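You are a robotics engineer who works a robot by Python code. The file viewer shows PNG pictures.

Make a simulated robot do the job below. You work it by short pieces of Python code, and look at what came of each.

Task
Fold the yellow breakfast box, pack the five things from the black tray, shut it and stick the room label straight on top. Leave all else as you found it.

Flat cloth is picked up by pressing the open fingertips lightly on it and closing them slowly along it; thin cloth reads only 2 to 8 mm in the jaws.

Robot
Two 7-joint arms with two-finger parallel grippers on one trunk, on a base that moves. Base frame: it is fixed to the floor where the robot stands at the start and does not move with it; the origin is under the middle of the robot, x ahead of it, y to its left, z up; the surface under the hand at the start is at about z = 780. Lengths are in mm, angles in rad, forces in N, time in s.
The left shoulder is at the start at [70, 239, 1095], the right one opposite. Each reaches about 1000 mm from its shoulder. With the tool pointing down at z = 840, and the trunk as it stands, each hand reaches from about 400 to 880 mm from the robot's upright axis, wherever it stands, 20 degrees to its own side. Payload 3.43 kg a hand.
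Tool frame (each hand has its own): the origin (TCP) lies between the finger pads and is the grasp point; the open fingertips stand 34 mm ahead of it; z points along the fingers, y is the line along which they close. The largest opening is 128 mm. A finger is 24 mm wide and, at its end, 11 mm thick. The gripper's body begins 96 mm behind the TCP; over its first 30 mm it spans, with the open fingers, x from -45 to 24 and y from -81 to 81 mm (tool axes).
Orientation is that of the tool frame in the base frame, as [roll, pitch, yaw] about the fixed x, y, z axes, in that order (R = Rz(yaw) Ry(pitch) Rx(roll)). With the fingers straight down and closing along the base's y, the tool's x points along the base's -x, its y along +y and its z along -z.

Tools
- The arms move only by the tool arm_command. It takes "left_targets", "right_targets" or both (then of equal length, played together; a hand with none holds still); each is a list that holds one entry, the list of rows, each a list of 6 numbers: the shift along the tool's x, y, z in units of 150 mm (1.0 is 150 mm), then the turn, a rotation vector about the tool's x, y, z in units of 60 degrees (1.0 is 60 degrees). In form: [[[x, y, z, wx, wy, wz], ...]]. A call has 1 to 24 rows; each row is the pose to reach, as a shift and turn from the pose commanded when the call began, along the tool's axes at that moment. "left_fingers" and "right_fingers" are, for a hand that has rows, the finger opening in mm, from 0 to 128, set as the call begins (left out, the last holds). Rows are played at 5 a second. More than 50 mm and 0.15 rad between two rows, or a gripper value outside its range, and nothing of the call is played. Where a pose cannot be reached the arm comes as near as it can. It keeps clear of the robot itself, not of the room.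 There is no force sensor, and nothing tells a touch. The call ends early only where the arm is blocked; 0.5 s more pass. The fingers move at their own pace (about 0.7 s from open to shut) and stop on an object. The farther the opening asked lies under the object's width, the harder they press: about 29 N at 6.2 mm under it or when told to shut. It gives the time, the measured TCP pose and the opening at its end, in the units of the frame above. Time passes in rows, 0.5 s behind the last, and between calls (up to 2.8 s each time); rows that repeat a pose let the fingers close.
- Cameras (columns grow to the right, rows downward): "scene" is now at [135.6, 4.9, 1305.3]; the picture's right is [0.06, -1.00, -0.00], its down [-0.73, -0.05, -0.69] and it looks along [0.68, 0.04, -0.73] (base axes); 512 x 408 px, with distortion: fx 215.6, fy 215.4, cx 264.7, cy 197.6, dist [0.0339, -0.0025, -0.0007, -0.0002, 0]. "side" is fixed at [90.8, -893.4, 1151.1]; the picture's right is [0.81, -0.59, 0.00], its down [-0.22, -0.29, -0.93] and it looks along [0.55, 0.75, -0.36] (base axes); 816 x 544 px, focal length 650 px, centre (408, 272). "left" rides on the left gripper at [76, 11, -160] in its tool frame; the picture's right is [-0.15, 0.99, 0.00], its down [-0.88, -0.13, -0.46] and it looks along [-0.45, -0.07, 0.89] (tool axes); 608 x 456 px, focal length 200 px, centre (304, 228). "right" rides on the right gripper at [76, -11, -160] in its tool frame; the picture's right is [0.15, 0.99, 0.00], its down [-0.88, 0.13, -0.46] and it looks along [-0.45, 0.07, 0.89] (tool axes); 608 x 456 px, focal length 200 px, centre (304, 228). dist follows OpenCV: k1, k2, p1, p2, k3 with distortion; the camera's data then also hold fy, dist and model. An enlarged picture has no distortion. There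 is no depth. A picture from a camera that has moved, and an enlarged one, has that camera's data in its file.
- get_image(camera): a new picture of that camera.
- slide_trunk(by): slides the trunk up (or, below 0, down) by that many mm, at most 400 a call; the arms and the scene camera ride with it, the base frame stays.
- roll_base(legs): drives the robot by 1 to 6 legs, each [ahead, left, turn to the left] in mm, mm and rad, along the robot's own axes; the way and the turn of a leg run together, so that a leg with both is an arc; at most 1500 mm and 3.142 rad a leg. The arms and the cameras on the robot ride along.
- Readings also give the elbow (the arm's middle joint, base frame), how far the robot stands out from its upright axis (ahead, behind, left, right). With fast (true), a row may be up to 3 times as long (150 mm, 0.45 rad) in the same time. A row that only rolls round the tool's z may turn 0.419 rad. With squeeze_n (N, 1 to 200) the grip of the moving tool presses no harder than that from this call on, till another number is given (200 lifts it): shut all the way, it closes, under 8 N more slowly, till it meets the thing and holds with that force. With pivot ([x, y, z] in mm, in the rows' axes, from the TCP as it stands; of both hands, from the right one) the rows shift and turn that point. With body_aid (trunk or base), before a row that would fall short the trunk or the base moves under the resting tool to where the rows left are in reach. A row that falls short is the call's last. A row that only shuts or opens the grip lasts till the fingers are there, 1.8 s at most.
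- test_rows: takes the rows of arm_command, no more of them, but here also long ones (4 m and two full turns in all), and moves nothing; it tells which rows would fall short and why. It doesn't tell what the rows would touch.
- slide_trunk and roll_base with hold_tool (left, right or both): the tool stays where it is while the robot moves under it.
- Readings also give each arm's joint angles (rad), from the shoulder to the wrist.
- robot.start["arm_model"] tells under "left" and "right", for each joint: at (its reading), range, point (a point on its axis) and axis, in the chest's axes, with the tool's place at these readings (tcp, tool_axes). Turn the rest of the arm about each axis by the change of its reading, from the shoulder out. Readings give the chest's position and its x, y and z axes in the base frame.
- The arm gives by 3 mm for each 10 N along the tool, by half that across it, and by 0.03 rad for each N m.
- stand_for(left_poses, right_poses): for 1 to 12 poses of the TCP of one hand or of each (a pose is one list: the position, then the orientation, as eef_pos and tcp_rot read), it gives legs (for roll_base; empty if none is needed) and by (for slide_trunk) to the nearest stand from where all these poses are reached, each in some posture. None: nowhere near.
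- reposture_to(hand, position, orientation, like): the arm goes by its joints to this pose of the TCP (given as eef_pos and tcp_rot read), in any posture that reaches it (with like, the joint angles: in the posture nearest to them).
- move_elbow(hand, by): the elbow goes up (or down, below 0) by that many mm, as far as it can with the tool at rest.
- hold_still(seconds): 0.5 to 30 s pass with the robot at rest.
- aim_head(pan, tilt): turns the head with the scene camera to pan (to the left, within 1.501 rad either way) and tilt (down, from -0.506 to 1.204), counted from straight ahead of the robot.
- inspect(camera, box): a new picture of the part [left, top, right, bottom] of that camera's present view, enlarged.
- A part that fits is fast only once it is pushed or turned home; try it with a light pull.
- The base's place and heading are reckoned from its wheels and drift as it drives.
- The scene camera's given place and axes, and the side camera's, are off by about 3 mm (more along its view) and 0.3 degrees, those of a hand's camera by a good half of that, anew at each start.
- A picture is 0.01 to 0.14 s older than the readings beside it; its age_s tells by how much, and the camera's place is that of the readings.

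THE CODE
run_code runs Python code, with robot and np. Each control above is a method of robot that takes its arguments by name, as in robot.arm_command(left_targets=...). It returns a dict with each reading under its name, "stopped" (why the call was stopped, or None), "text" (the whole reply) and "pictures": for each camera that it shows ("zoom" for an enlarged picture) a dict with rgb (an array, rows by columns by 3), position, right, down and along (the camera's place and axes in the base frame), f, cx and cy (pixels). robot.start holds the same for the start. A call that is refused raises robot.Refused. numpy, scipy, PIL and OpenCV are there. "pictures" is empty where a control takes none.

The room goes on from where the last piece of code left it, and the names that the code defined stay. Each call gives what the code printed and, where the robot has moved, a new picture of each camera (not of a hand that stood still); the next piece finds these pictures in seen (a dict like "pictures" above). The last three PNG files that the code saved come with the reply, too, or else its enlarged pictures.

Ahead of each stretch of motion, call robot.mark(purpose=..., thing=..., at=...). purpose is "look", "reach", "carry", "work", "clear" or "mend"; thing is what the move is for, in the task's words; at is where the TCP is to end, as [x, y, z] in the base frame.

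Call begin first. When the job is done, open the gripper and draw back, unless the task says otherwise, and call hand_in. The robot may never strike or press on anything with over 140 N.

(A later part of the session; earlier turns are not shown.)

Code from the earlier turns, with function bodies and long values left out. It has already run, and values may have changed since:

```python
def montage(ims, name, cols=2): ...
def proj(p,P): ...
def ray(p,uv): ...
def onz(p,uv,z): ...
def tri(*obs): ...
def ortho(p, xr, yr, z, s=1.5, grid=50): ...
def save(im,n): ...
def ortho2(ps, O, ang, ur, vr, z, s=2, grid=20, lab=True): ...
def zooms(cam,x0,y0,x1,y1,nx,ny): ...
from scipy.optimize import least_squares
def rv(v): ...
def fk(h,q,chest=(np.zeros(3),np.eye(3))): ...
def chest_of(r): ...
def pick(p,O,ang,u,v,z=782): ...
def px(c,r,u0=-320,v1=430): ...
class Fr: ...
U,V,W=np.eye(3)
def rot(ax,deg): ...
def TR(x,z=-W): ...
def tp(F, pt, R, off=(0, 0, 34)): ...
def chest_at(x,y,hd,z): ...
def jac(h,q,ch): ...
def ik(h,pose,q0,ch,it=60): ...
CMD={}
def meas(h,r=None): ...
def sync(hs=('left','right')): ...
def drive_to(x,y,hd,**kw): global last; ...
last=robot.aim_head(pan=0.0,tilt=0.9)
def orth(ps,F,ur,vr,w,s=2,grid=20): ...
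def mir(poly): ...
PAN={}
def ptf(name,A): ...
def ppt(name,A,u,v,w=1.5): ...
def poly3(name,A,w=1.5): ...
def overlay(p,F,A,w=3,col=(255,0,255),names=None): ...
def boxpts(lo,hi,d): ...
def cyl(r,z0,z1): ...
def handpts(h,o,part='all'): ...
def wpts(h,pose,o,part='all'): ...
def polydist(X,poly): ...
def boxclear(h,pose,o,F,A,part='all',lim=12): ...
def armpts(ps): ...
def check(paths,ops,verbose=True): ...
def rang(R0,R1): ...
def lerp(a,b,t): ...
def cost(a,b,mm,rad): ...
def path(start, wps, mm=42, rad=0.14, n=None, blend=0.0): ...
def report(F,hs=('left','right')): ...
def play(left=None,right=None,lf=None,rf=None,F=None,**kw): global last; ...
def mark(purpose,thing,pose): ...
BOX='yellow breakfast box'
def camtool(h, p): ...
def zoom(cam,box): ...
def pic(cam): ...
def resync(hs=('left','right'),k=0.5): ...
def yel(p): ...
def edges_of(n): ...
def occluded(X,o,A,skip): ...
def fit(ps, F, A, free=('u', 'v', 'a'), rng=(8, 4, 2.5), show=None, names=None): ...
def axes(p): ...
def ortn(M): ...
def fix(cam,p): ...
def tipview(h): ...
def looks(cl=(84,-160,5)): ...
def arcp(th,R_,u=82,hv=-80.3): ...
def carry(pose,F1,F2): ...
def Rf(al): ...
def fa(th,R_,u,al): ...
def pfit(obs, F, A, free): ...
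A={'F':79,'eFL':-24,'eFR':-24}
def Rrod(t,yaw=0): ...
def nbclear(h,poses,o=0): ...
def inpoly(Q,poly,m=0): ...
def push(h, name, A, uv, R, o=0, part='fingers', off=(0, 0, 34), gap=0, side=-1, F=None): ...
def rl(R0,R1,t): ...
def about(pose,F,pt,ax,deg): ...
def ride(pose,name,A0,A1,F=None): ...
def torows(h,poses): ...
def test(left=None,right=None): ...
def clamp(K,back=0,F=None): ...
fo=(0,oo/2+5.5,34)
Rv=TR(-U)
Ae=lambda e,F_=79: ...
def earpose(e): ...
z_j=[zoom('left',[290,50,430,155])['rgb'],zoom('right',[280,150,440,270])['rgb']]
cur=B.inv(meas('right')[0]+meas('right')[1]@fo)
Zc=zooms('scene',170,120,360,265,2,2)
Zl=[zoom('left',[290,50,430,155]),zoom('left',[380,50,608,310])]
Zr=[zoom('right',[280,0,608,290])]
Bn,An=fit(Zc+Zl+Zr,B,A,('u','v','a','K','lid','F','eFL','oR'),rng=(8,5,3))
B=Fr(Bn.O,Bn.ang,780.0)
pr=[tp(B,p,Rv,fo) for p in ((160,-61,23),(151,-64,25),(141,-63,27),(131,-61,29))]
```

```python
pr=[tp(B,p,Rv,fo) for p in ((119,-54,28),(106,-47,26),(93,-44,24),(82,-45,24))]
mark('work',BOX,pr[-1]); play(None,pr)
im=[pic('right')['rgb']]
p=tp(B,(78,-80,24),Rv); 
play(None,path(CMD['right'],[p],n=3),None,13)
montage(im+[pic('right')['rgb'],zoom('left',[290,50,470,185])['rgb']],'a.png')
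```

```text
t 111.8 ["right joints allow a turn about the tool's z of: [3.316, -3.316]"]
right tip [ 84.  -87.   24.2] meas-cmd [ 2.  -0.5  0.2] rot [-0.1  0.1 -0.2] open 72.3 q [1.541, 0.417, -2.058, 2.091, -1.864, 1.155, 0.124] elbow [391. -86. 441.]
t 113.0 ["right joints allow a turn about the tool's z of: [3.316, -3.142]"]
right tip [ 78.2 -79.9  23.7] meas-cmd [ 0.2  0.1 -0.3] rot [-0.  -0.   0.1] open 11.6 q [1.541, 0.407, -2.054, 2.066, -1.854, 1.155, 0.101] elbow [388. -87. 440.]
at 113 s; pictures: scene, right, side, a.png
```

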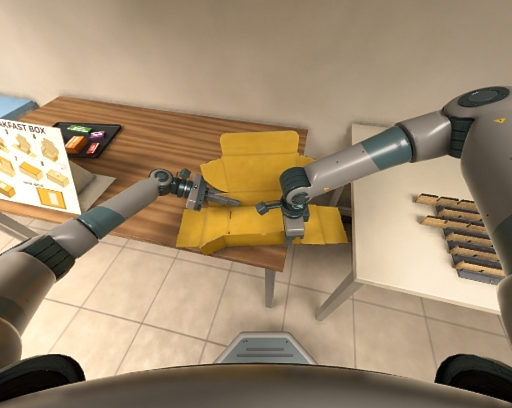

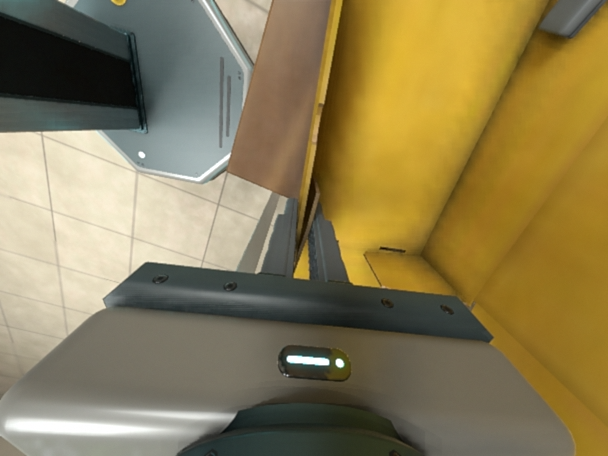

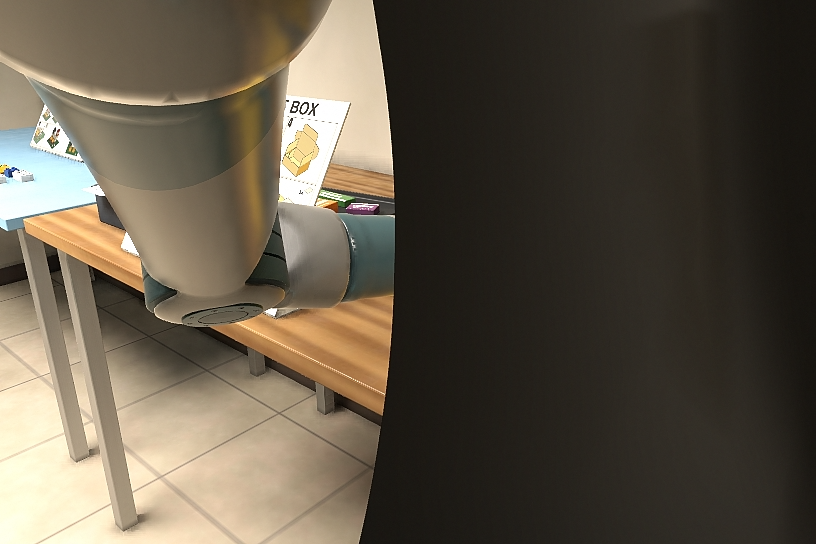

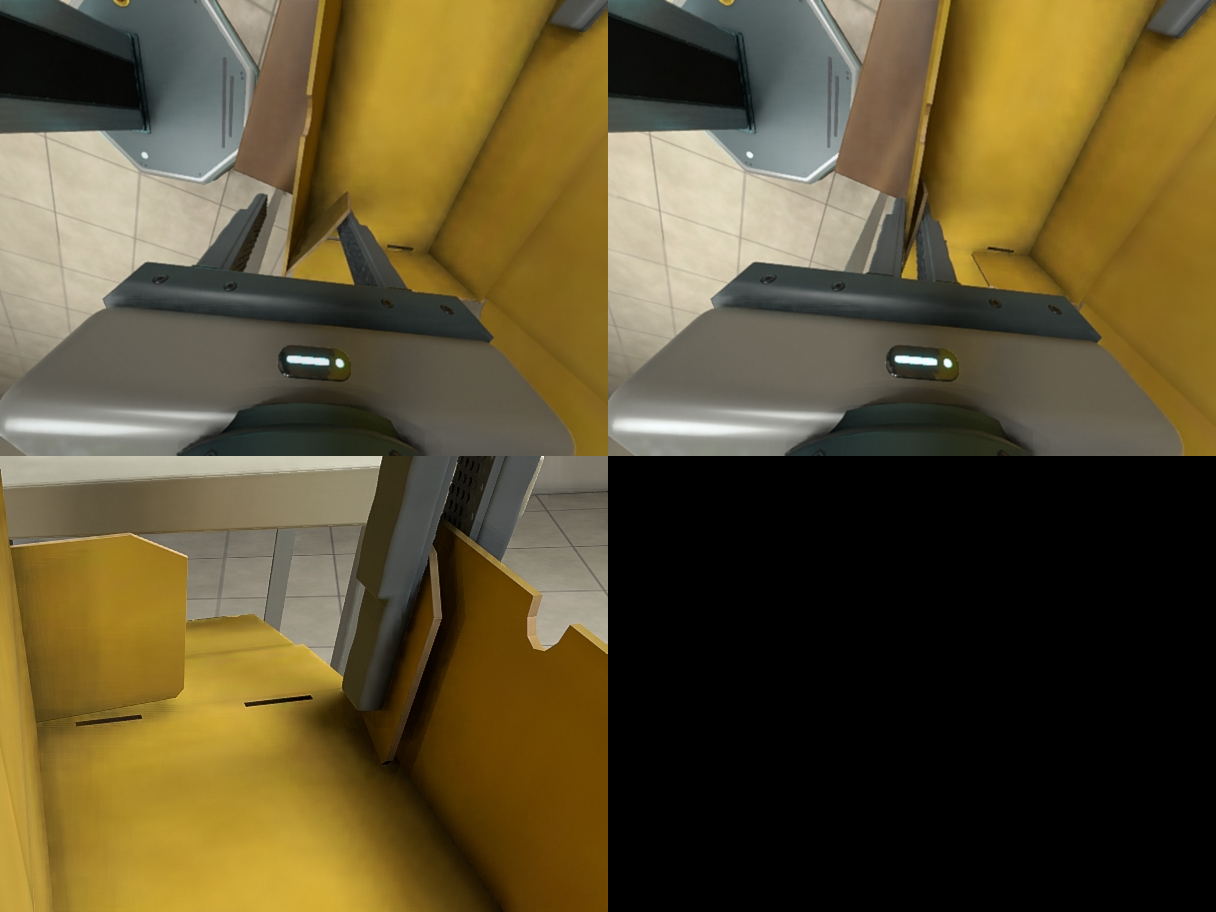

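```python
oo=56; fo=(0,oo/2+5.5,34)
B2=B.shift(-55,0)
resync(('right',),0.2)
# right: let the ear back gently (jaws open on the way), then out over the side wall's front edge
p1=[tp(B,p,Rv,fo) for p in ((84,-50,25),(100,-50,26),(120,-56,28),(142,-58,30),(165,-66,34))]
Ao=(0,oo/2+5.5,34)   # finger A (the inner one) when the camera looks from the robot's side
Ra=rot(V,6)@rot(U,34)@TR(-V); print(Ra)
a0=tp(B2,(192,-112,10),Ra,Ao)
p2=path(p1[-1],[tp(B,(175,-112,40),rl(Rv,Ra,0.4),fo),a0],rad=0.147,blend=1)
pr=p1+p2
l1=carry(CMD['left'],B,B2); pl=[CMD['left']]*9+path(CMD['left'],[l1],mm=9)
A.update(F=80,eFR=88)
print(len(pr),len(pl),[boxclear('right',p,oo,B,A,lim=10) for p in pr[4:]],nbclear('right',pr,oo))
a1=tp(B2,(192,-100,-28),Ra,Ao); a2=tp(B2,(192,-80,-24),Ra,Ao)
print(nbclear('right',[a1,a2],oo),boxclear('right',a1,oo,B2,A),boxclear('right',a2,oo,B2,A))
w=check({'left':pl,'right':pr+[a1,a2]},{'right':oo}); test(None,pr+[a1,a2])
```

```text
[[-0.06 -0.99 -0.09]
 [-0.83  0.    0.56]
 [-0.56  0.1  -0.82]]
17 16 [{}, {}, {}, {}, {}, {}, {}, {}, {}, {'table': 6.3}, {'table': 2.5}, {'table': -1.1}, {'table': -4.3}] 43.7
17.9 {'table': -42.3} {'oR': -0.8, 'sR': 6.6, 'iR': 0.2, 'table': -38.3}
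check 19 rows {'hh': 188.7, 'arm': 283.0, 'sign': 193.4, 'ik': 35.4} {'left': array([ 0.68,  0.73, -0.92,  1.32,  2.14, -1.08,  1.64]), 'right': array([ 0.47,  0.8 , -1.17,  2.33, -2.86,  1.42, -1.85])}
right hand would fall short: row 16, 17, 18, 19 (row 16: joint 4, 5 at its end (1 is at the shoulder); short by 3.0 mm and 0.07 rad; another posture of the arm reaches the last pose; with body_aid the robot looks for a place from which the rows are in reach)
at 113 s; pictures: scene, side
```

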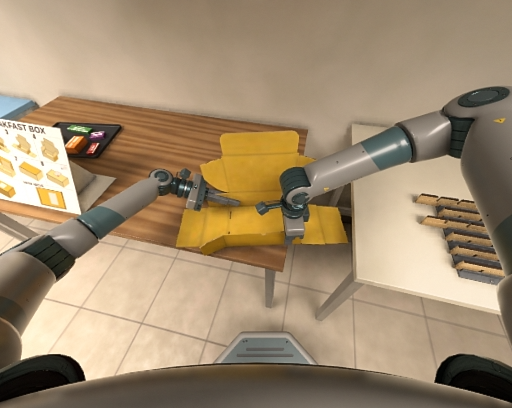

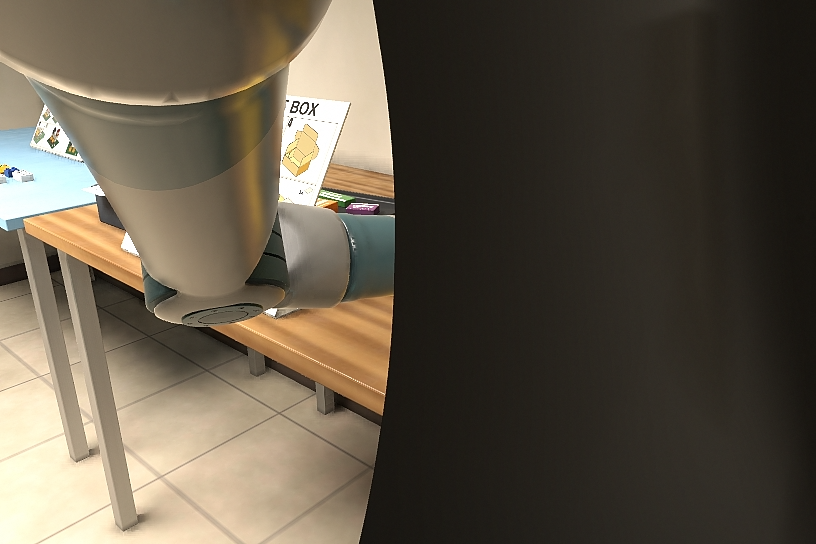

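```python
rc_=pic('right'); E=[onz(rc_,c,780) for c in [(229,171),(299,197)]]; print(B.inv(E))
sc_=pic('scene'); E2=[onz(sc_,c,780) for c in [(282,266),(307,130)]]; print(B.inv(E2)); print('nb',B.inv([onz(sc_,c,816) for c in [(354,280),(351,124)]]))
B2=B.shift(-150,0)
def Rs(t,s=1): return rot(V,s*t)@TR(-V)
print(Rs(30))
ca=(0,11,34)
p1=[tp(B,p,Rv,(0,5.5+36,34)) for p in ((84,-48,25),(100,-50,26),(120,-56,28),(142,-58,30),(165,-62,36))]
l1=carry(CMD['left'],B,B2); pl=path(CMD['left'],[l1],mm=14)
d0=tp(B2,(305,-10,30),Rs(30),ca); d1=tp(B2,(303,-10,-14),Rs(30),ca); d2=tp(B2,(282,-10,-12),Rs(30),ca)
print(nbclear('right',[d0,d1,d2]))
check({'left':pl,'right':[d0,d1,d2]},{'right':0}); test(pl)
```

```text
[[  54.71 -162.77    0.  ]
 [  72.04  -85.29    0.  ]]
[[  52.61 -156.64    0.  ]
 [ 256.63  559.81    0.  ]]
nb [[ 250.1  -220.14   36.  ]
 [ 472.18  544.9    36.  ]]
[[ 0.   -0.87 -0.5 ]
 [-1.    0.    0.  ]
 [ 0.    0.5  -0.87]]
18.7
check 11 rows {'hh': 257.4, 'arm': 392.4, 'sign': 104.5, 'ik': 0.0} {'left': array([ 0.67,  0.81, -0.86,  1.19,  2.23, -1.25,  1.5 ]), 'right': array([ 1.58,  0.67, -2.33,  1.78, -1.2 ,  0.41, -2.47])}
every row is in reach
at 113 s; pictures: scene, side
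```

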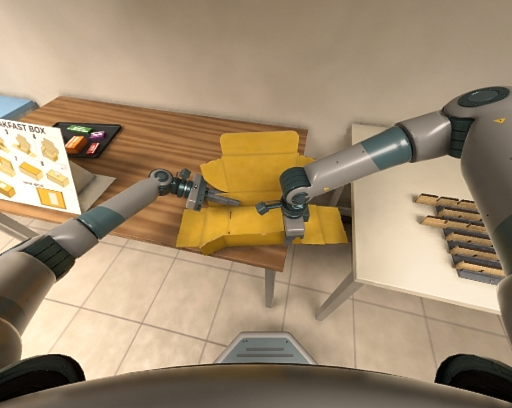

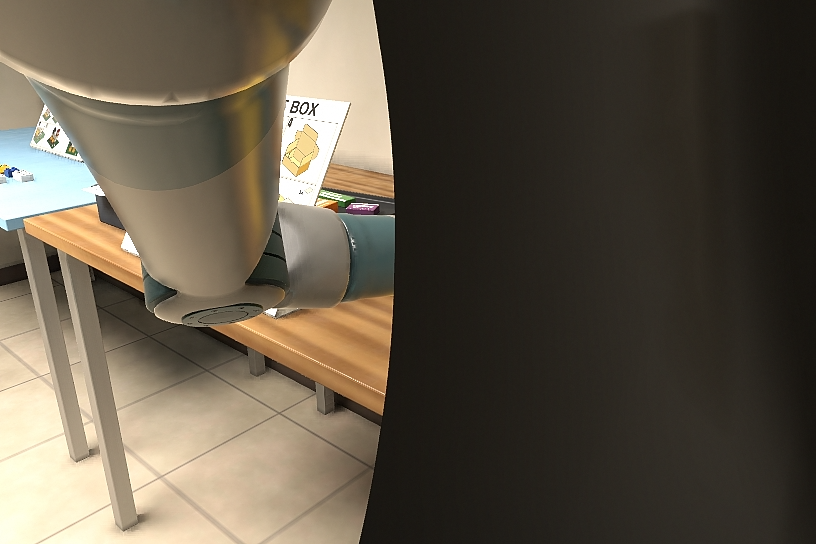

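```python
Rp=B.R.T@p1[-1][1]
pr=path(p1[-1],[tp(B,(165,-50,38),rl(Rp,Rs(30),0.5),ca),d0],rad=0.147,blend=1)
ph1=[tp(B2,(u,-10,w),Rs(t),ca) for u,w,t in ((281,4,30),(275,24,31),(264,46,33),(248,66,35),(228,82,37),(212,78,38),(197,64,38),(183,52,38),(168,47,38),(157,48,38))]
cb=(0,41,34); cB=(0,-30,34)
ph2=[tp(B2,(u,-10,w),Rs(38),cb) for u,w in ((133,66),(128,74),(124,92),(113,108),(98,115),(84,108))]+[tp(B2,(128,-10,w),Rs(t),cB) for w,t in ((53,38),(46,30),(43,22.5),(39,15),(36,7.5),(33,0))]
dn=path(d0,[d1,(d2,11)],mm=22)
print(len(pr),len(pl),nbclear('right',pr+dn+ph1))
check({'left':pl,'right':p1+pr+dn+ph1+ph2},{'right':0}); 
ok=test(None,p1+pr+dn) and test(None,p1+pr+dn+ph1+ph2)
if ok:
    mark('clear',BOX,p1[-1]); play(None,p1,None,72)
    mark('carry',BOX,l1); play(path(CMD['left'],[l1],n=len(pr)),pr,None,0,F=B2)
    B=B2; A.update(oR=0)
    Zc=zooms('scene',120,120,320,265,2,2); Zl=[zoom('left',[290,50,430,155]),zoom('left',[380,50,608,310])]
    montage([overlay(z,B,A) for z in Zl+[pic('right'),zoom('scene',[120,110,330,275])]],'a.png')
```

```text
12 11 19.5
check 43 rows {'hh': 162.1, 'arm': 275.4, 'sign': 104.5, 'ik': 0.1} {'left': array([ 0.67,  0.81, -0.86,  1.19,  2.23, -1.25,  1.5 ]), 'right': array([ 1.81, -0.1 , -2.38,  1.66, -1.32,  0.74, -1.65])}
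every row is in reach
every row is in reach
t 114.6 ["right joints allow a turn about the tool's z of: [3.142, -3.142]"]
right tip [ 167.  -104.9   36.1] meas-cmd [ 2.1 -1.4  0.1] rot [-0.   0.1  0.1] open 71.5 q [1.597, 0.628, -2.114, 2.218, -1.895, 1.143, 0.028] elbow [ 467. -128.  458.]
t 117.6 ["left joints allow a turn about the tool's z of: [4.538, -1.745]", "right joints allow a turn about the tool's z of: [5.76, -0.524]"]
left tip [-79.5  83.5  26.2] meas-cmd [ 4.2 -1.  -0.4] rot [-0.4 -0.2  0.2] open 2.5 q [0.648, 0.817, -0.838, 1.216, 2.215, -1.241, 1.518] elbow [-390. -234.  234.]
right tip [316.8 -11.6  23.6] meas-cmd [ 2.4 -1.5 -0.9] rot [-0.1  0.2  0.1] open 0.1 q [1.491, 0.84, -2.054, 1.854, -1.361, 0.649, -2.403] elbow [ 686. -191.  428.]
at 118 s; pictures: scene, right, left, side, a.png
```

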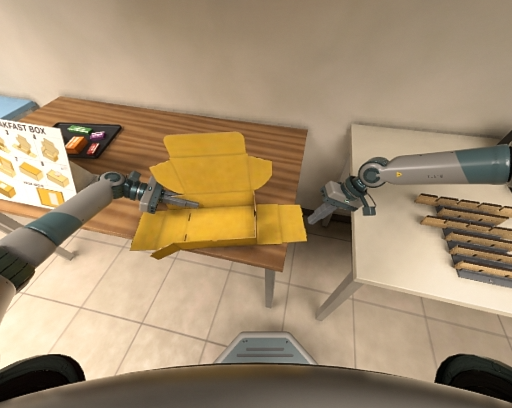

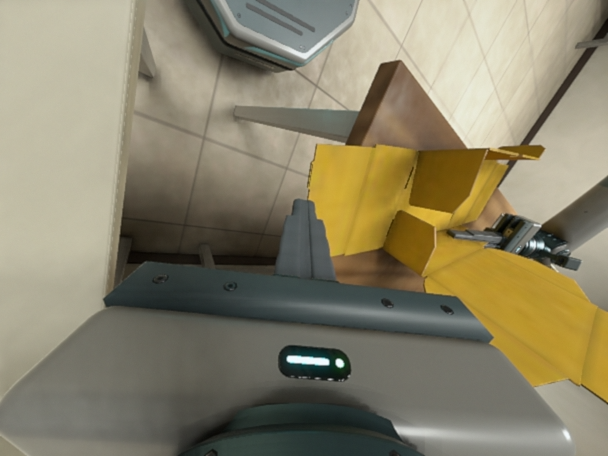

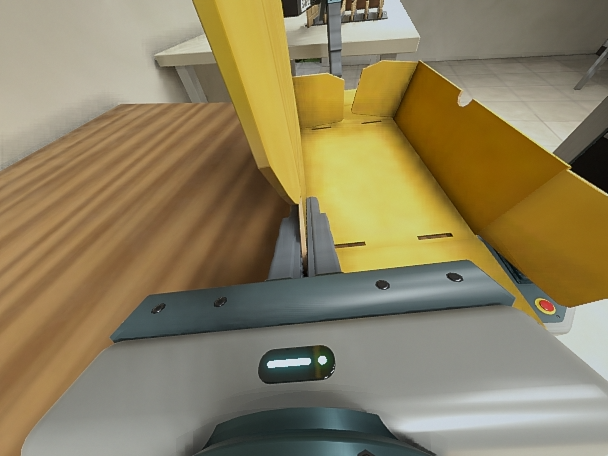

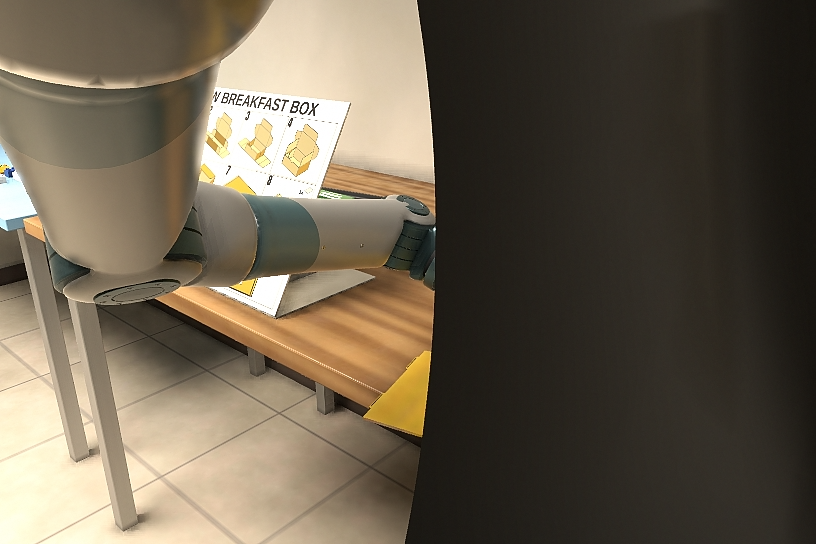

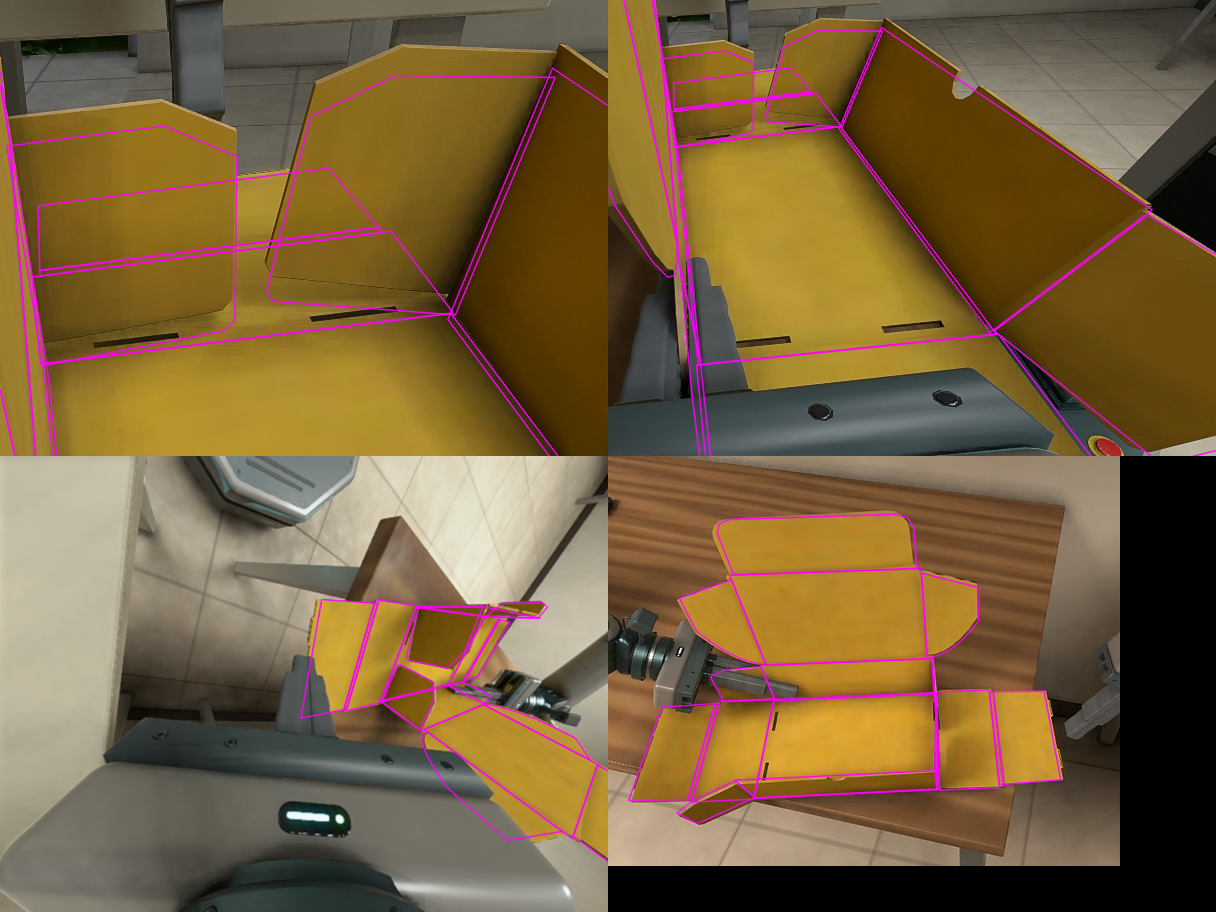

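```python
def ftilt(F,roll=0,pitch=0):
    G=Fr(F.O,F.ang,F.O[2]); G.R=F.R@rot(V,roll)@rot(U,pitch); return G
def pfit(obs,F,A,free):
    def make(x):
        d=dict(zip(free,x)); F2=F.shift(d.get('u',0),d.get('v',0),d.get('a',0)); F2.O[2]+=d.get('z',0); F2=ftilt(F2,d.get('r',0),d.get('p',0)); A2=dict(A)
        for k in d:
            if k in PAN: A2[k]=A.get(k,0)+d[k]
        return F2,A2
    def res(x):
        F2,A2=make(x); out=[]
        for p,n,l,q in obs:
            X=F2.p(ppt(n,A2,*l)); out+=list((proj(p,X)-q)/p['f']*np.linalg.norm(X-p['position']))
        return np.r_[out,np.array(x)*0.03]
    s=least_squares(res,np.zeros(len(free))); F2,A2=make(s.x)
    print('pfit',{k:round(float(A2[k] if k in PAN else v),1) for k,v in zip(free,s.x)},'res',np.abs(res(s.x)[:-len(free)]).max().round(1)); return F2,A2
a,b=Zl
obs=[(a,'floor',(119.4,43.7,2.5),(137,340)),(a,'floor',(119.4,-43.7,2.5),(354,314)),(b,'floor',(-119.4,-43.7,2.5),(304,327)),(b,'floor',(-119.4,27,2.5),(182,339)),
 (a,'F',(123,-162,3),(557,46)),(b,'F',(-123,-162,3),(540,205)),(a,'eKR',(200.5,143.5,3),(237,129)),(a,'eKR',(176,156.5,3),(163,100)),(a,'eFR',(200.5,-143.5,3),(316,81)),(a,'eFR',(176,-156.5,3),(403,44))]
Bn,An=pfit(obs,B,A,('u','v','a','z','r','p','F','K','eKR','eFR'))
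print(B.inv(Bn.p([[-125,-82,0],[125,-82,0],[125,82,0],[-125,82,0]])))
z=zoom('right',[290,120,520,300]); save(overlay(z,Bn,An),'a.png')
```

```text
pfit {'u': 5.1, 'v': 1.1, 'a': -0.1, 'z': 3.4, 'r': -1.2, 'p': 0.5, 'F': 78.3, 'K': 87.3, 'eKR': 86.2, 'eFR': 85.6} res 1.5
[[-120.03  -80.62   -0.04]
 [ 129.91  -81.18    5.33]
 [ 130.25   82.81    6.77]
 [-119.69   83.37    1.4 ]]
at 118 s; pictures: a.png
```

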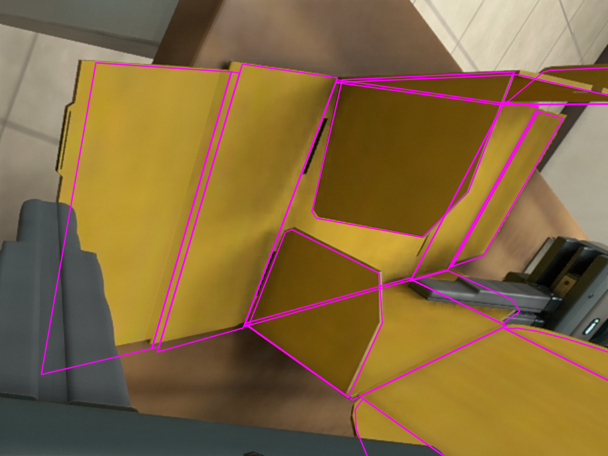

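```python
import inspect as _i
print(A); print(An); print(B.__dict__); print(Bn.__dict__)
ps={c:pic(c) for c in ['scene','left','right']}
from PIL import Image
for c in ps: Image.fromarray(ps[c]['rgb']).save(f'/tmp/{c}.png')
report(B)
```

```text
{'F': 80, 'eFL': -24, 'eFR': 88, 'eKR': 88, 'K': 87, 'lid': -0.5, 'oR': 0}
{'F': np.float64(78.33824939165645), 'eFL': -24, 'eFR': np.float64(85.60639957732033), 'eKR': np.float64(86.24104631341264), 'K': np.float64(87.34499511181586), 'lid': -0.5, 'oR': 0}
{'O': array([ 579.24, -633.57,  780.  ]), 'ang': np.float64(0.4886159524765708), 'R': array([[ 0.47,  0.88,  0.  ],
       [-0.88,  0.47,  0.  ],
       [ 0.  ,  0.  ,  1.  ]])}
{'O': array([ 582.61, -637.57,  783.37]), 'ang': np.float64(0.48637367623645), 'R': array([[ 0.47,  0.88, -0.02],
       [-0.88,  0.47,  0.01],
       [ 0.02,  0.01,  1.  ]])}
left tip [-79.5  83.5  26.2] meas-cmd [ 4.2 -1.  -0.4] rot [-0.4 -0.2  0.2] open 2.5 q [0.648, 0.817, -0.838, 1.216, 2.215, -1.241, 1.518] elbow [-390. -234.  234.]
right tip [316.8 -11.6  23.6] meas-cmd [ 2.4 -1.5 -0.9] rot [-0.1  0.2  0.1] open 0.1 q [1.491, 0.84, -2.054, 1.854, -1.361, 0.649, -2.403] elbow [ 686. -191.  428.]
at 118 s; pictures: scene.png, left.png, right.png
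```

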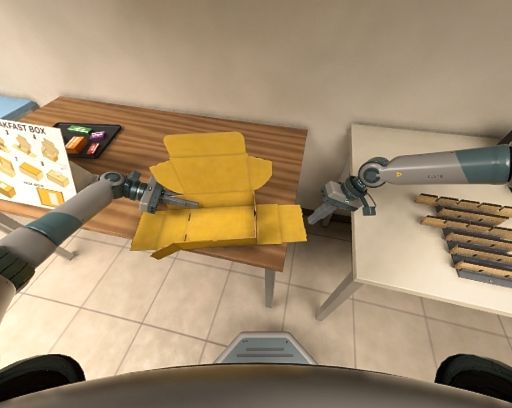

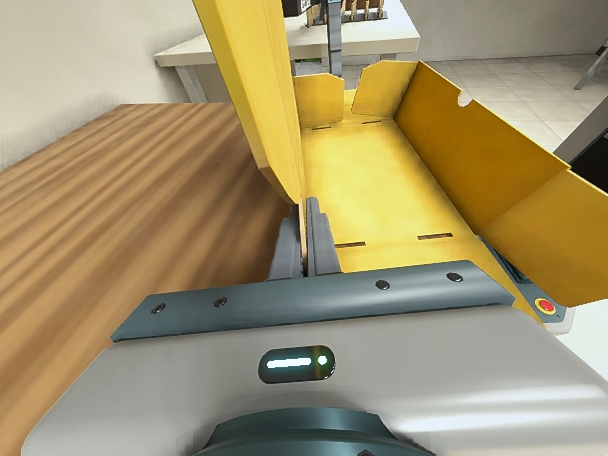

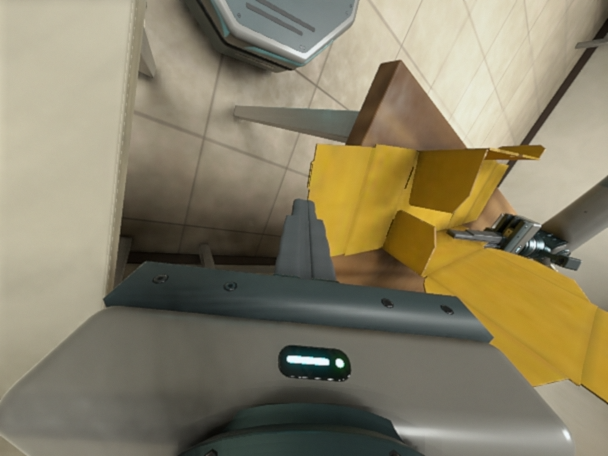

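```python
for k,v in PAN.items(): print(k,v[0],np.round(v[1],1),np.round(v[2],1),np.round(v[3],1).tolist())
for nm in ['d1','d2','dn','ph1','ph2']:
    x=globals()[nm]; print(nm,type(x),len(x))
print(ca,cb,cB)
def show(ps,F=None):
    F=F or B
    for p in ps:
        if isinstance(p[0],tuple): p=p[0]
        print(F.inv(p[0]).round(1), (F.R.T@p[1][:,2]).round(2), (F.R.T@p[1][:,1]).round(2))
try:
    show(ph1); print(); show(ph2)
except Exception as e: print(e, ph1)
print(robot.start.keys())
print(last.keys())
```

```text
Traceback (most recent call last):
  File "code77", line 1, in <module>
    for k,v in PAN.items(): print(k,v[0],np.round(v[1],1),np.round(v[2],1),np.round(v[3],1).tolist())
                                         ~~~~~~~~^^^^^^^^
TypeError: unsupported operand type(s) for *: 'NoneType' and 'float'
at 118 s; pictures: none, as the robot has not moved
```

```python
for k,v in PAN.items(): print(k,v[0],v[1],v[2],np.round(v[3],1).tolist())
for nm in ['d1','d2','dn','ph1','ph2']:
    x=globals()[nm]; print(nm,type(x),len(x))
print(ca,cb,cB)
def show(ps,F=None):
    F=F or B
    for p in ps:
        if isinstance(p[0],tuple): p=p[0]
        print(F.inv(p[0]).round(1), (F.R.T@p[1][:,2]).round(2), (F.R.T@p[1][:,1]).round(2))
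try:
    show(ph1); print(); show(ph2)
except Exception as e: print(e, ph1)
print(robot.start.keys())
print(last.keys())
im=zoom('right',[280,100,560,330]); save(im['rgb'],'/tmp/a.png')
im2=zoom('scene',[110,110,350,290]); save(im2['rgb'],'/tmp/b.png')
im3=zoom('left',[270,30,470,180]); save(im3['rgb'],'/tmp/c.png')
```

```text
floor None None None [[-125, -82], [125, -82], [125, 82], [-125, 82]]
F floor (0, -82) (-1, 0) [[-123, -82], [123, -82], [123, -162], [-123, -162]]
K floor (0, 82) (1, 0) [[-123, 82], [123, 82], [123, 163], [-123, 163]]
lid K (0, 163) (1, 0) [[-115, 163], [115, 163], [115, 323], [-115, 323]]
tuck lid (0, 323) (1, 0) [[-110, 323], [110, 323], [110, 380], [104, 393], [91, 398], [-91, 398], [-104, 393], [-110, 380]]
eFR F (123, 0) (0, -1) [[123.0, -84.5], [197.0, -84.5], [200.5, -88.0], [200.5, -143.5], [176.0, -156.5], [123.0, -160.0]]
eKR K (123, 0) (0, -1) [[123.0, 84.5], [197.0, 84.5], [200.5, 88.0], [200.5, 143.5], [176.0, 156.5], [123.0, 160.0]]
wR lid (115, 0) (0, -1) [[115.0, 165.0], [130.0, 168.5], [146.0, 178.0], [162.0, 194.0], [175.0, 212.0], [187.0, 233.0], [187.0, 290.0], [115.0, 316.0]]
oR floor (125.3, 0) (0, -1) [[125.3, -83.0], [207.7, -83.0], [207.7, 83.0], [125.3, 83.0]]
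sR oR (207.7, 0) (0, -1) [[207.7, -79.0], [213.7, -79.0], [213.7, 79.0], [207.7, 79.0]]
iR sR (213.7, 0) (0, -1) [[213.7, -79.0], [293.0, -76.0], [293.0, 76.0], [213.7, 79.0]]
eFL F (-123, 0) (0, 1) [[-123.0, -84.5], [-197.0, -84.5], [-200.5, -88.0], [-200.5, -143.5], [-176.0, -156.5], [-123.0, -160.0]]
eKL K (-123, 0) (0, 1) [[-123.0, 84.5], [-197.0, 84.5], [-200.5, 88.0], [-200.5, 143.5], [-176.0, 156.5], [-123.0, 160.0]]
wL lid (-115, 0) (0, 1) [[-115.0, 165.0], [-130.0, 168.5], [-146.0, 178.0], [-162.0, 194.0], [-175.0, 212.0], [-187.0, 233.0], [-187.0, 290.0], [-115.0, 316.0]]
oL floor (-125.3, 0) (0, 1) [[-125.3, -83.0], [-207.7, -83.0], [-207.7, 83.0], [-125.3, 83.0]]
sL oL (-207.7, 0) (0, 1) [[-207.7, -79.0], [-213.7, -79.0], [-213.7, 79.0], [-207.7, 79.0]]
iL sL (-213.7, 0) (0, 1) [[-213.7, -79.0], [-293.0, -76.0], [-293.0, 76.0], [-213.7, 79.0]]
d1 <class 'tuple'> 2
d2 <class 'tuple'> 2
dn <class 'list'> 4
ph1 <class 'list'> 10
ph2 <class 'list'> 12
(0, 11, 34) (0, 41, 34) (0, -30, 34)
[307.5 -10.   27.9] [-0.5   0.   -0.87] [-0.87 -0.    0.5 ]
[301.9 -10.   47.5] [-0.52 -0.   -0.86] [-0.86 -0.    0.52]
[291.7 -10.   68.5] [-0.54  0.   -0.84] [-0.84  0.    0.54]
[276.5 -10.   87.5] [-0.57  0.   -0.82] [-0.82  0.    0.57]
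[257.2 -10.  102.5] [-0.6  0.  -0.8] [-0.8  0.   0.6]
[241.6 -10.   98. ] [-0.62 -0.   -0.79] [-0.79 -0.    0.62]
[226.6 -10.   84. ] [-0.62 -0.   -0.79] [-0.79 -0.    0.62]
[212.6 -10.   72. ] [-0.62 -0.   -0.79] [-0.79 -0.    0.62]
[197.6 -10.   67. ] [-0.62 -0.   -0.79] [-0.79 -0.    0.62]
[186.6 -10.   68. ] [-0.62 -0.   -0.79] [-0.79 -0.    0.62]

[186.2 -10.   67.6] [-0.62 -0.   -0.79] [-0.79 -0.    0.62]
[181.2 -10.   75.6] [-0.62 -0.   -0.79] [-0.79 -0.    0.62]
[177.2 -10.   93.6] [-0.62 -0.   -0.79] [-0.79 -0.    0.62]
[166.2 -10.  109.6] [-0.62 -0.   -0.79] [-0.79 -0.    0.62]
[151.2 -10.  116.6] [-0.62 -0.   -0.79] [-0.79 -0.    0.62]
[137.2 -10.  109.6] [-0.62 -0.   -0.79] [-0.79 -0.    0.62]
[125.3 -10.   98.3] [-0.62 -0.   -0.79] [-0.79 -0.    0.62]
[119.  -10.   90.4] [-0.5   0.   -0.87] [-0.87 -0.    0.5 ]
[113.3 -10.   85.9] [-0.38 -0.   -0.92] [-0.92 -0.    0.38]
[107.8 -10.   79.6] [-0.26  0.   -0.97] [-0.97 -0.    0.26]
[102.7 -10.   73.6] [-0.13  0.   -0.99] [-0.99 -0.    0.13]
[ 98. -10.  67.] [ 0.  0. -1.] [-1.  0.  0.]
dict_keys(['stopped', 'text', 'time_s', 'left_eef_pos', 'left_tcp_rot', 'left_opening', 'left_joint angles', 'left_elbow', 'right_eef_pos', 'right_tcp_rot', 'right_opening', 'right_joint angles', 'right_elbow', 'trunk travel left (down, up)', 'robot x, y, heading', 'stands out', 'chest position', 'chest axes', 'head pan, tilt', 'pictures', 'arm_model'])
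dict_keys(['stopped', 'text', 'time_s', 'left_eef_pos', 'left_tcp_rot', 'left_opening', 'left_joint angles', 'left_elbow', 'right_eef_pos', 'right_tcp_rot', 'right_opening', 'right_joint angles', 'right_elbow', "left joints allow a turn about the tool's z of", "right joints allow a turn about the tool's z of", 'trunk travel left (down, up)', 'robot x, y, heading', 'stands out', 'chest position', 'chest axes', 'head pan, tilt', 'pictures'])
at 118 s; pictures: a.png, b.png, c.png
```

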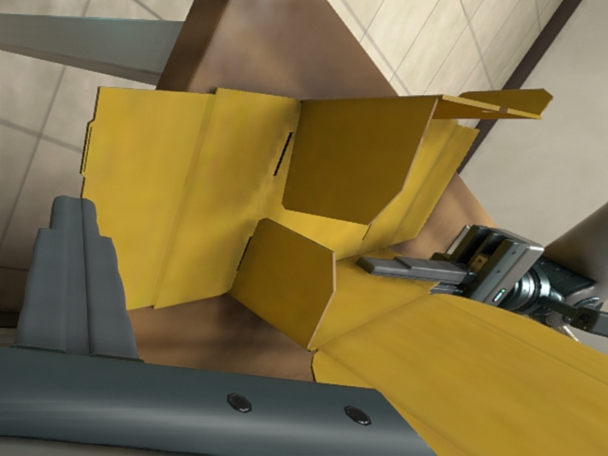

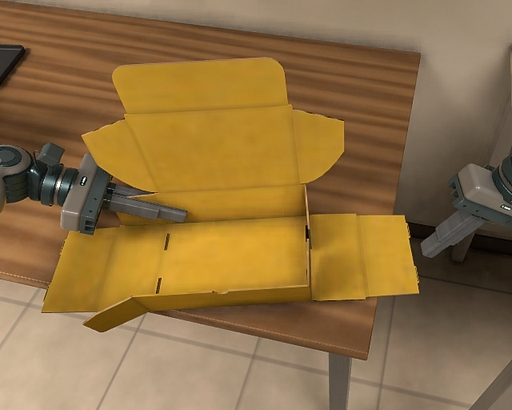

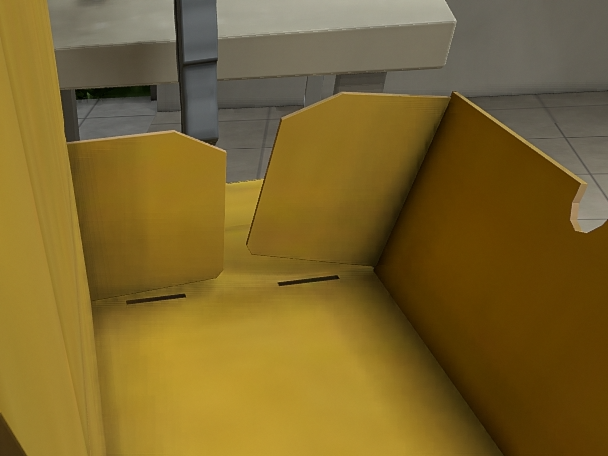

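```python
Bold=B
Lp=about(CMD['left'],B,(-120,0,0),V,1.3); Lp=(Lp[0]-np.array([0,0,0.7]),Lp[1])
B=B.shift(5,1); A=dict(An)
offR=np.array([2.0,-1.0,-0.5])   # meas-cmd of right hand in B
def sp(u,w,t,c=ca,v=-10,s=1): return tp(B,np.array([s*u,v,w])-offR,Rs(t,s),c)
wps=[sp(302,2,30),sp(290,-19,30),(sp(283,-17,30),10),(sp(281,4,30),14),(sp(275,24,31),20),(sp(264,46,33),22),(sp(248,66,35),24)]
R_=path(CMD['right'],wps,mm=22,blend=0.3)
L_=path(CMD['left'],[Lp],n=2)
print(len(R_)); show(R_); print('nb',nbclear('right',R_,0))
if test(L_+[L_[-1]]*(len(R_)-len(L_)),R_):
    mark('work','right side wall of the box',R_[-1])
    play(L_,R_,F=B)
```

```text
8
[326.5  -9.5  32.9] [-0.5  -0.   -0.87] [-0.87 -0.    0.5 ]
[319.2  -9.   13.7] [-0.5   0.   -0.87] [-0.87 -0.    0.5 ]
[309.7  -9.    7.2] [-0.5   0.   -0.87] [-0.87 -0.    0.5 ]
[306.5  -9.   18. ] [-0.5   0.   -0.87] [-0.87 -0.    0.5 ]
[304.2  -9.   32.7] [-0.5  -0.   -0.86] [-0.86  0.    0.5 ]
[298.3  -9.   51.1] [-0.52 -0.   -0.85] [-0.85  0.    0.52]
[288.5  -9.   70. ] [-0.55 -0.   -0.84] [-0.84  0.    0.55]
[274.5  -9.   88. ] [-0.57  0.   -0.82] [-0.82  0.    0.57]
nb 24.8
every row is in reach
t 119.8 ["left joints allow a turn about the tool's z of: [4.538, -1.571]", "right joints allow a turn about the tool's z of: [5.934, -0.698]"]
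left tip [-89.5  81.8  27.6] meas-cmd [-1.3 -1.5  2.6] rot [-0.4 -0.1 -0. ] open 2.5 q [0.667, 0.831, -0.873, 1.227, 2.215, -1.225, 1.527] elbow [-399. -235.  239.]
right tip [257.9  -8.7  58. ] meas-cmd [ 2.7  0.2 -2. ] rot [ 0.1 -0.4 -0.1] open 0.1 q [1.517, 0.791, -2.021, 1.899, -1.339, 0.614, -2.327] elbow [ 667. -177.  437.]
at 120 s; pictures: scene, right, side
```

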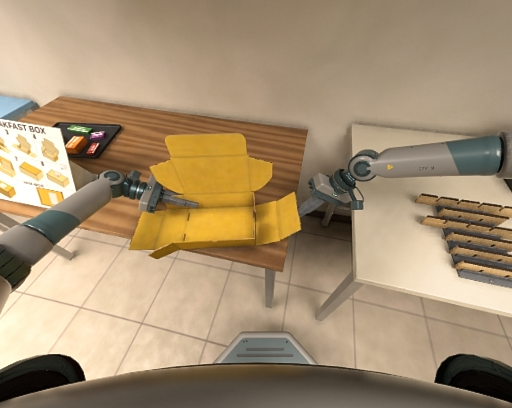

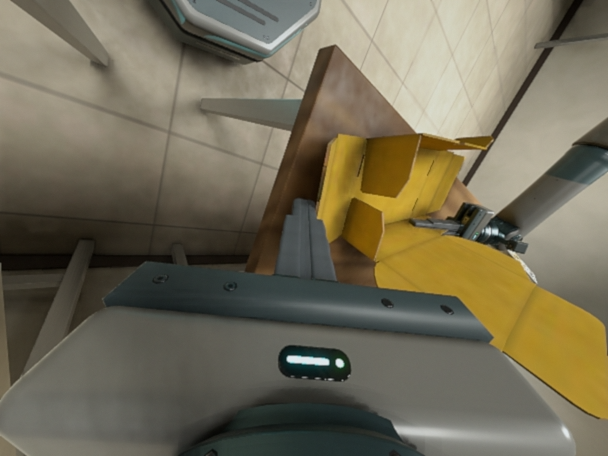

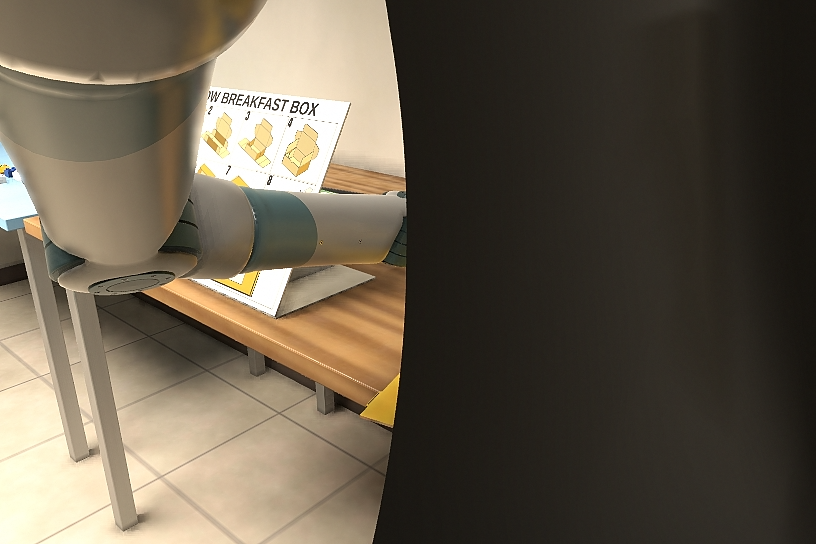

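```python
z1=zoom('scene',[110,110,350,290]); z2=zoom('left',[270,30,470,180]); z3=zoom('right',[280,100,520,280]); z4=zoom('left',[280,60,600,300])
A1=dict(A); A1.update(oR=8,sR=25,iR=25)
ims=[overlay(z,B,A1) for z in (z1,z2,z3,z4)]
montage(ims,'/tmp/a.png'); montage([z['rgb'] for z in (z1,z2,z3,z4)],'/tmp/b.png')
```

```text
at 120 s; pictures: a.png, b.png
```

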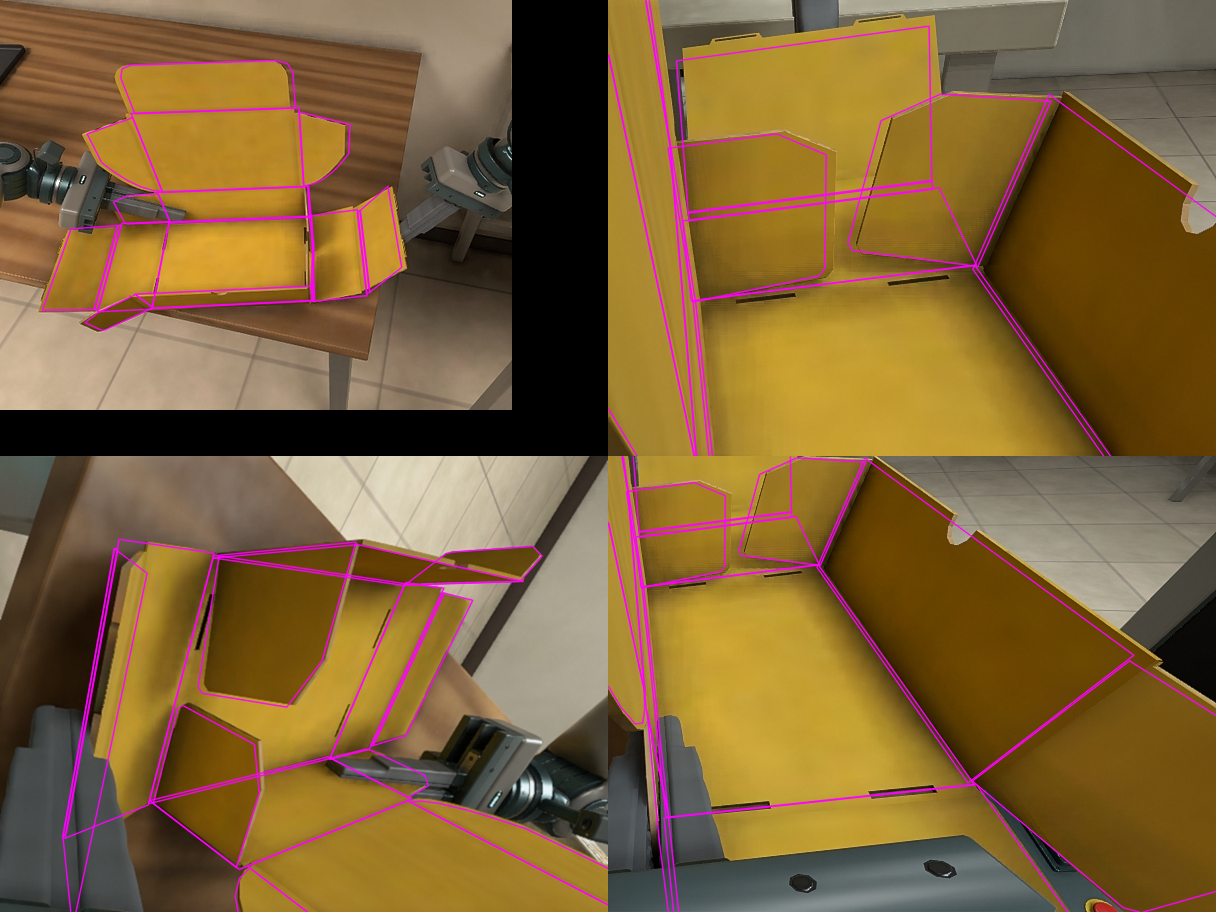

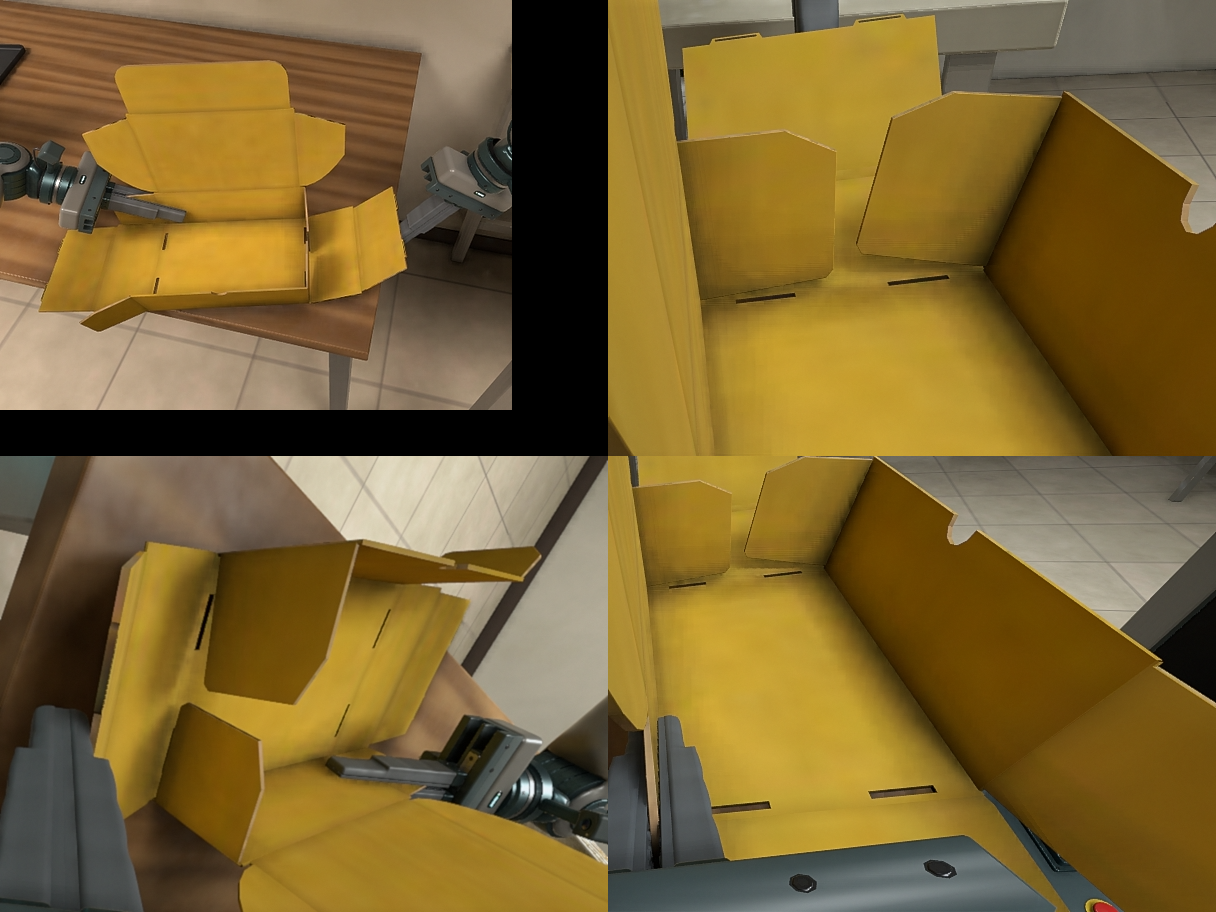

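```python
o2=np.array([608,0]);o3=np.array([0,456]);o4=np.array([608,456])
obs=[(z2,'floor',(119.4,60.5,3),np.array((736,301))-o2),(z2,'floor',(119.4,27,3),np.array((795,295))-o2),(z2,'floor',(119.4,-27,3),np.array((888,284))-o2),(z2,'floor',(119.4,-60.5,3),np.array((948,278))-o2),
(z4,'floor',(-119.4,-27,3),np.array((870,795))-o4),(z4,'floor',(-119.4,-60.5,3),np.array((936,789))-o4),
(z3,'floor',(119.4,-60.5,3),np.array((212,594))-o3),(z3,'floor',(119.4,-27,3),np.array((197,649))-o3),
(z3,'floor',(-119.4,-60.5,3),np.array((390,610))-o3),(z3,'floor',(-119.4,-27,3),np.array((374,647))-o3),(z3,'floor',(-119.4,27,3),np.array((349,705))-o3),(z3,'floor',(-119.4,60.5,3),np.array((338,737))-o3),
(z3,'F',(123,-162,1.5),np.array((360,541))-o3),(z2,'F',(123,-162,1.5),np.array((1066,92))-o2),(z4,'F',(-123,-162,1.5),np.array((1160,662))-o4),
(z3,'oR',(207.7,-83,3),np.array((149,543))-o3),(z2,'iR',(293,-76,1.5),np.array((934,15))-o2),(z2,'iR',(293,76,1.5),np.array((683,47))-o2),(z3,'iR',(293,-76,1.5),np.array((124,566))-o3)]
B1,A1=pfit(obs,B,A1,['u','v','a','z','r','p','F','oR','iR'])
B2,A2=pfit(obs,B,A1,['u','v','a','F','oR','iR'])
```

```text
pfit {'u': -3.3, 'v': -1.9, 'a': -0.1, 'z': 0.1, 'r': -0.3, 'p': 0.3, 'F': 77.5, 'oR': 17.8, 'iR': 1.2} res 4.9
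pfit {'u': -3.1, 'v': -1.9, 'a': -0.2, 'F': 77.3, 'oR': 18.5, 'iR': 0.8} res 4.9
at 120 s; pictures: none, as the robot has not moved
```

```python
B=B.shift(-3,-2); A.update(F=77.5,oR=18.5,sR=13,iR=13)
offR=np.array([2.0,-0.5,-1.3])
wps=[sp(228,82,37),sp(212,78,38),sp(197,64,38),sp(183,52,38),sp(168,47,38),sp(157,48,38)]
R_=path(CMD['right'],wps,mm=22,blend=0.3)
print(len(R_),'nb',nbclear('right',R_,0))
if test(None,R_):
    mark('work','right side wall of the box',R_[-1])
    play(None,R_,F=B)
z1=zoom('scene',[110,110,350,290]); z2=zoom('left',[270,0,470,180]); z3=zoom('right',[240,100,520,310])
montage([z['rgb'] for z in (z1,z2,z3)],'/tmp/b.png')
```

```text
5 nb 116.5
every row is in reach
t 121.4 ["right joints allow a turn about the tool's z of: [6.283, -0.873]"]
right tip [174.4  -8.3  45. ] meas-cmd [10.2  1.1  2.9] rot [ 0.1 -1.1 -0.2] open 0.1 q [1.506, 0.609, -2.063, 1.876, -1.44, 0.49, -2.124] elbow [ 610. -127.  428.]
at 122 s; pictures: scene, right, left, side, b.png
```

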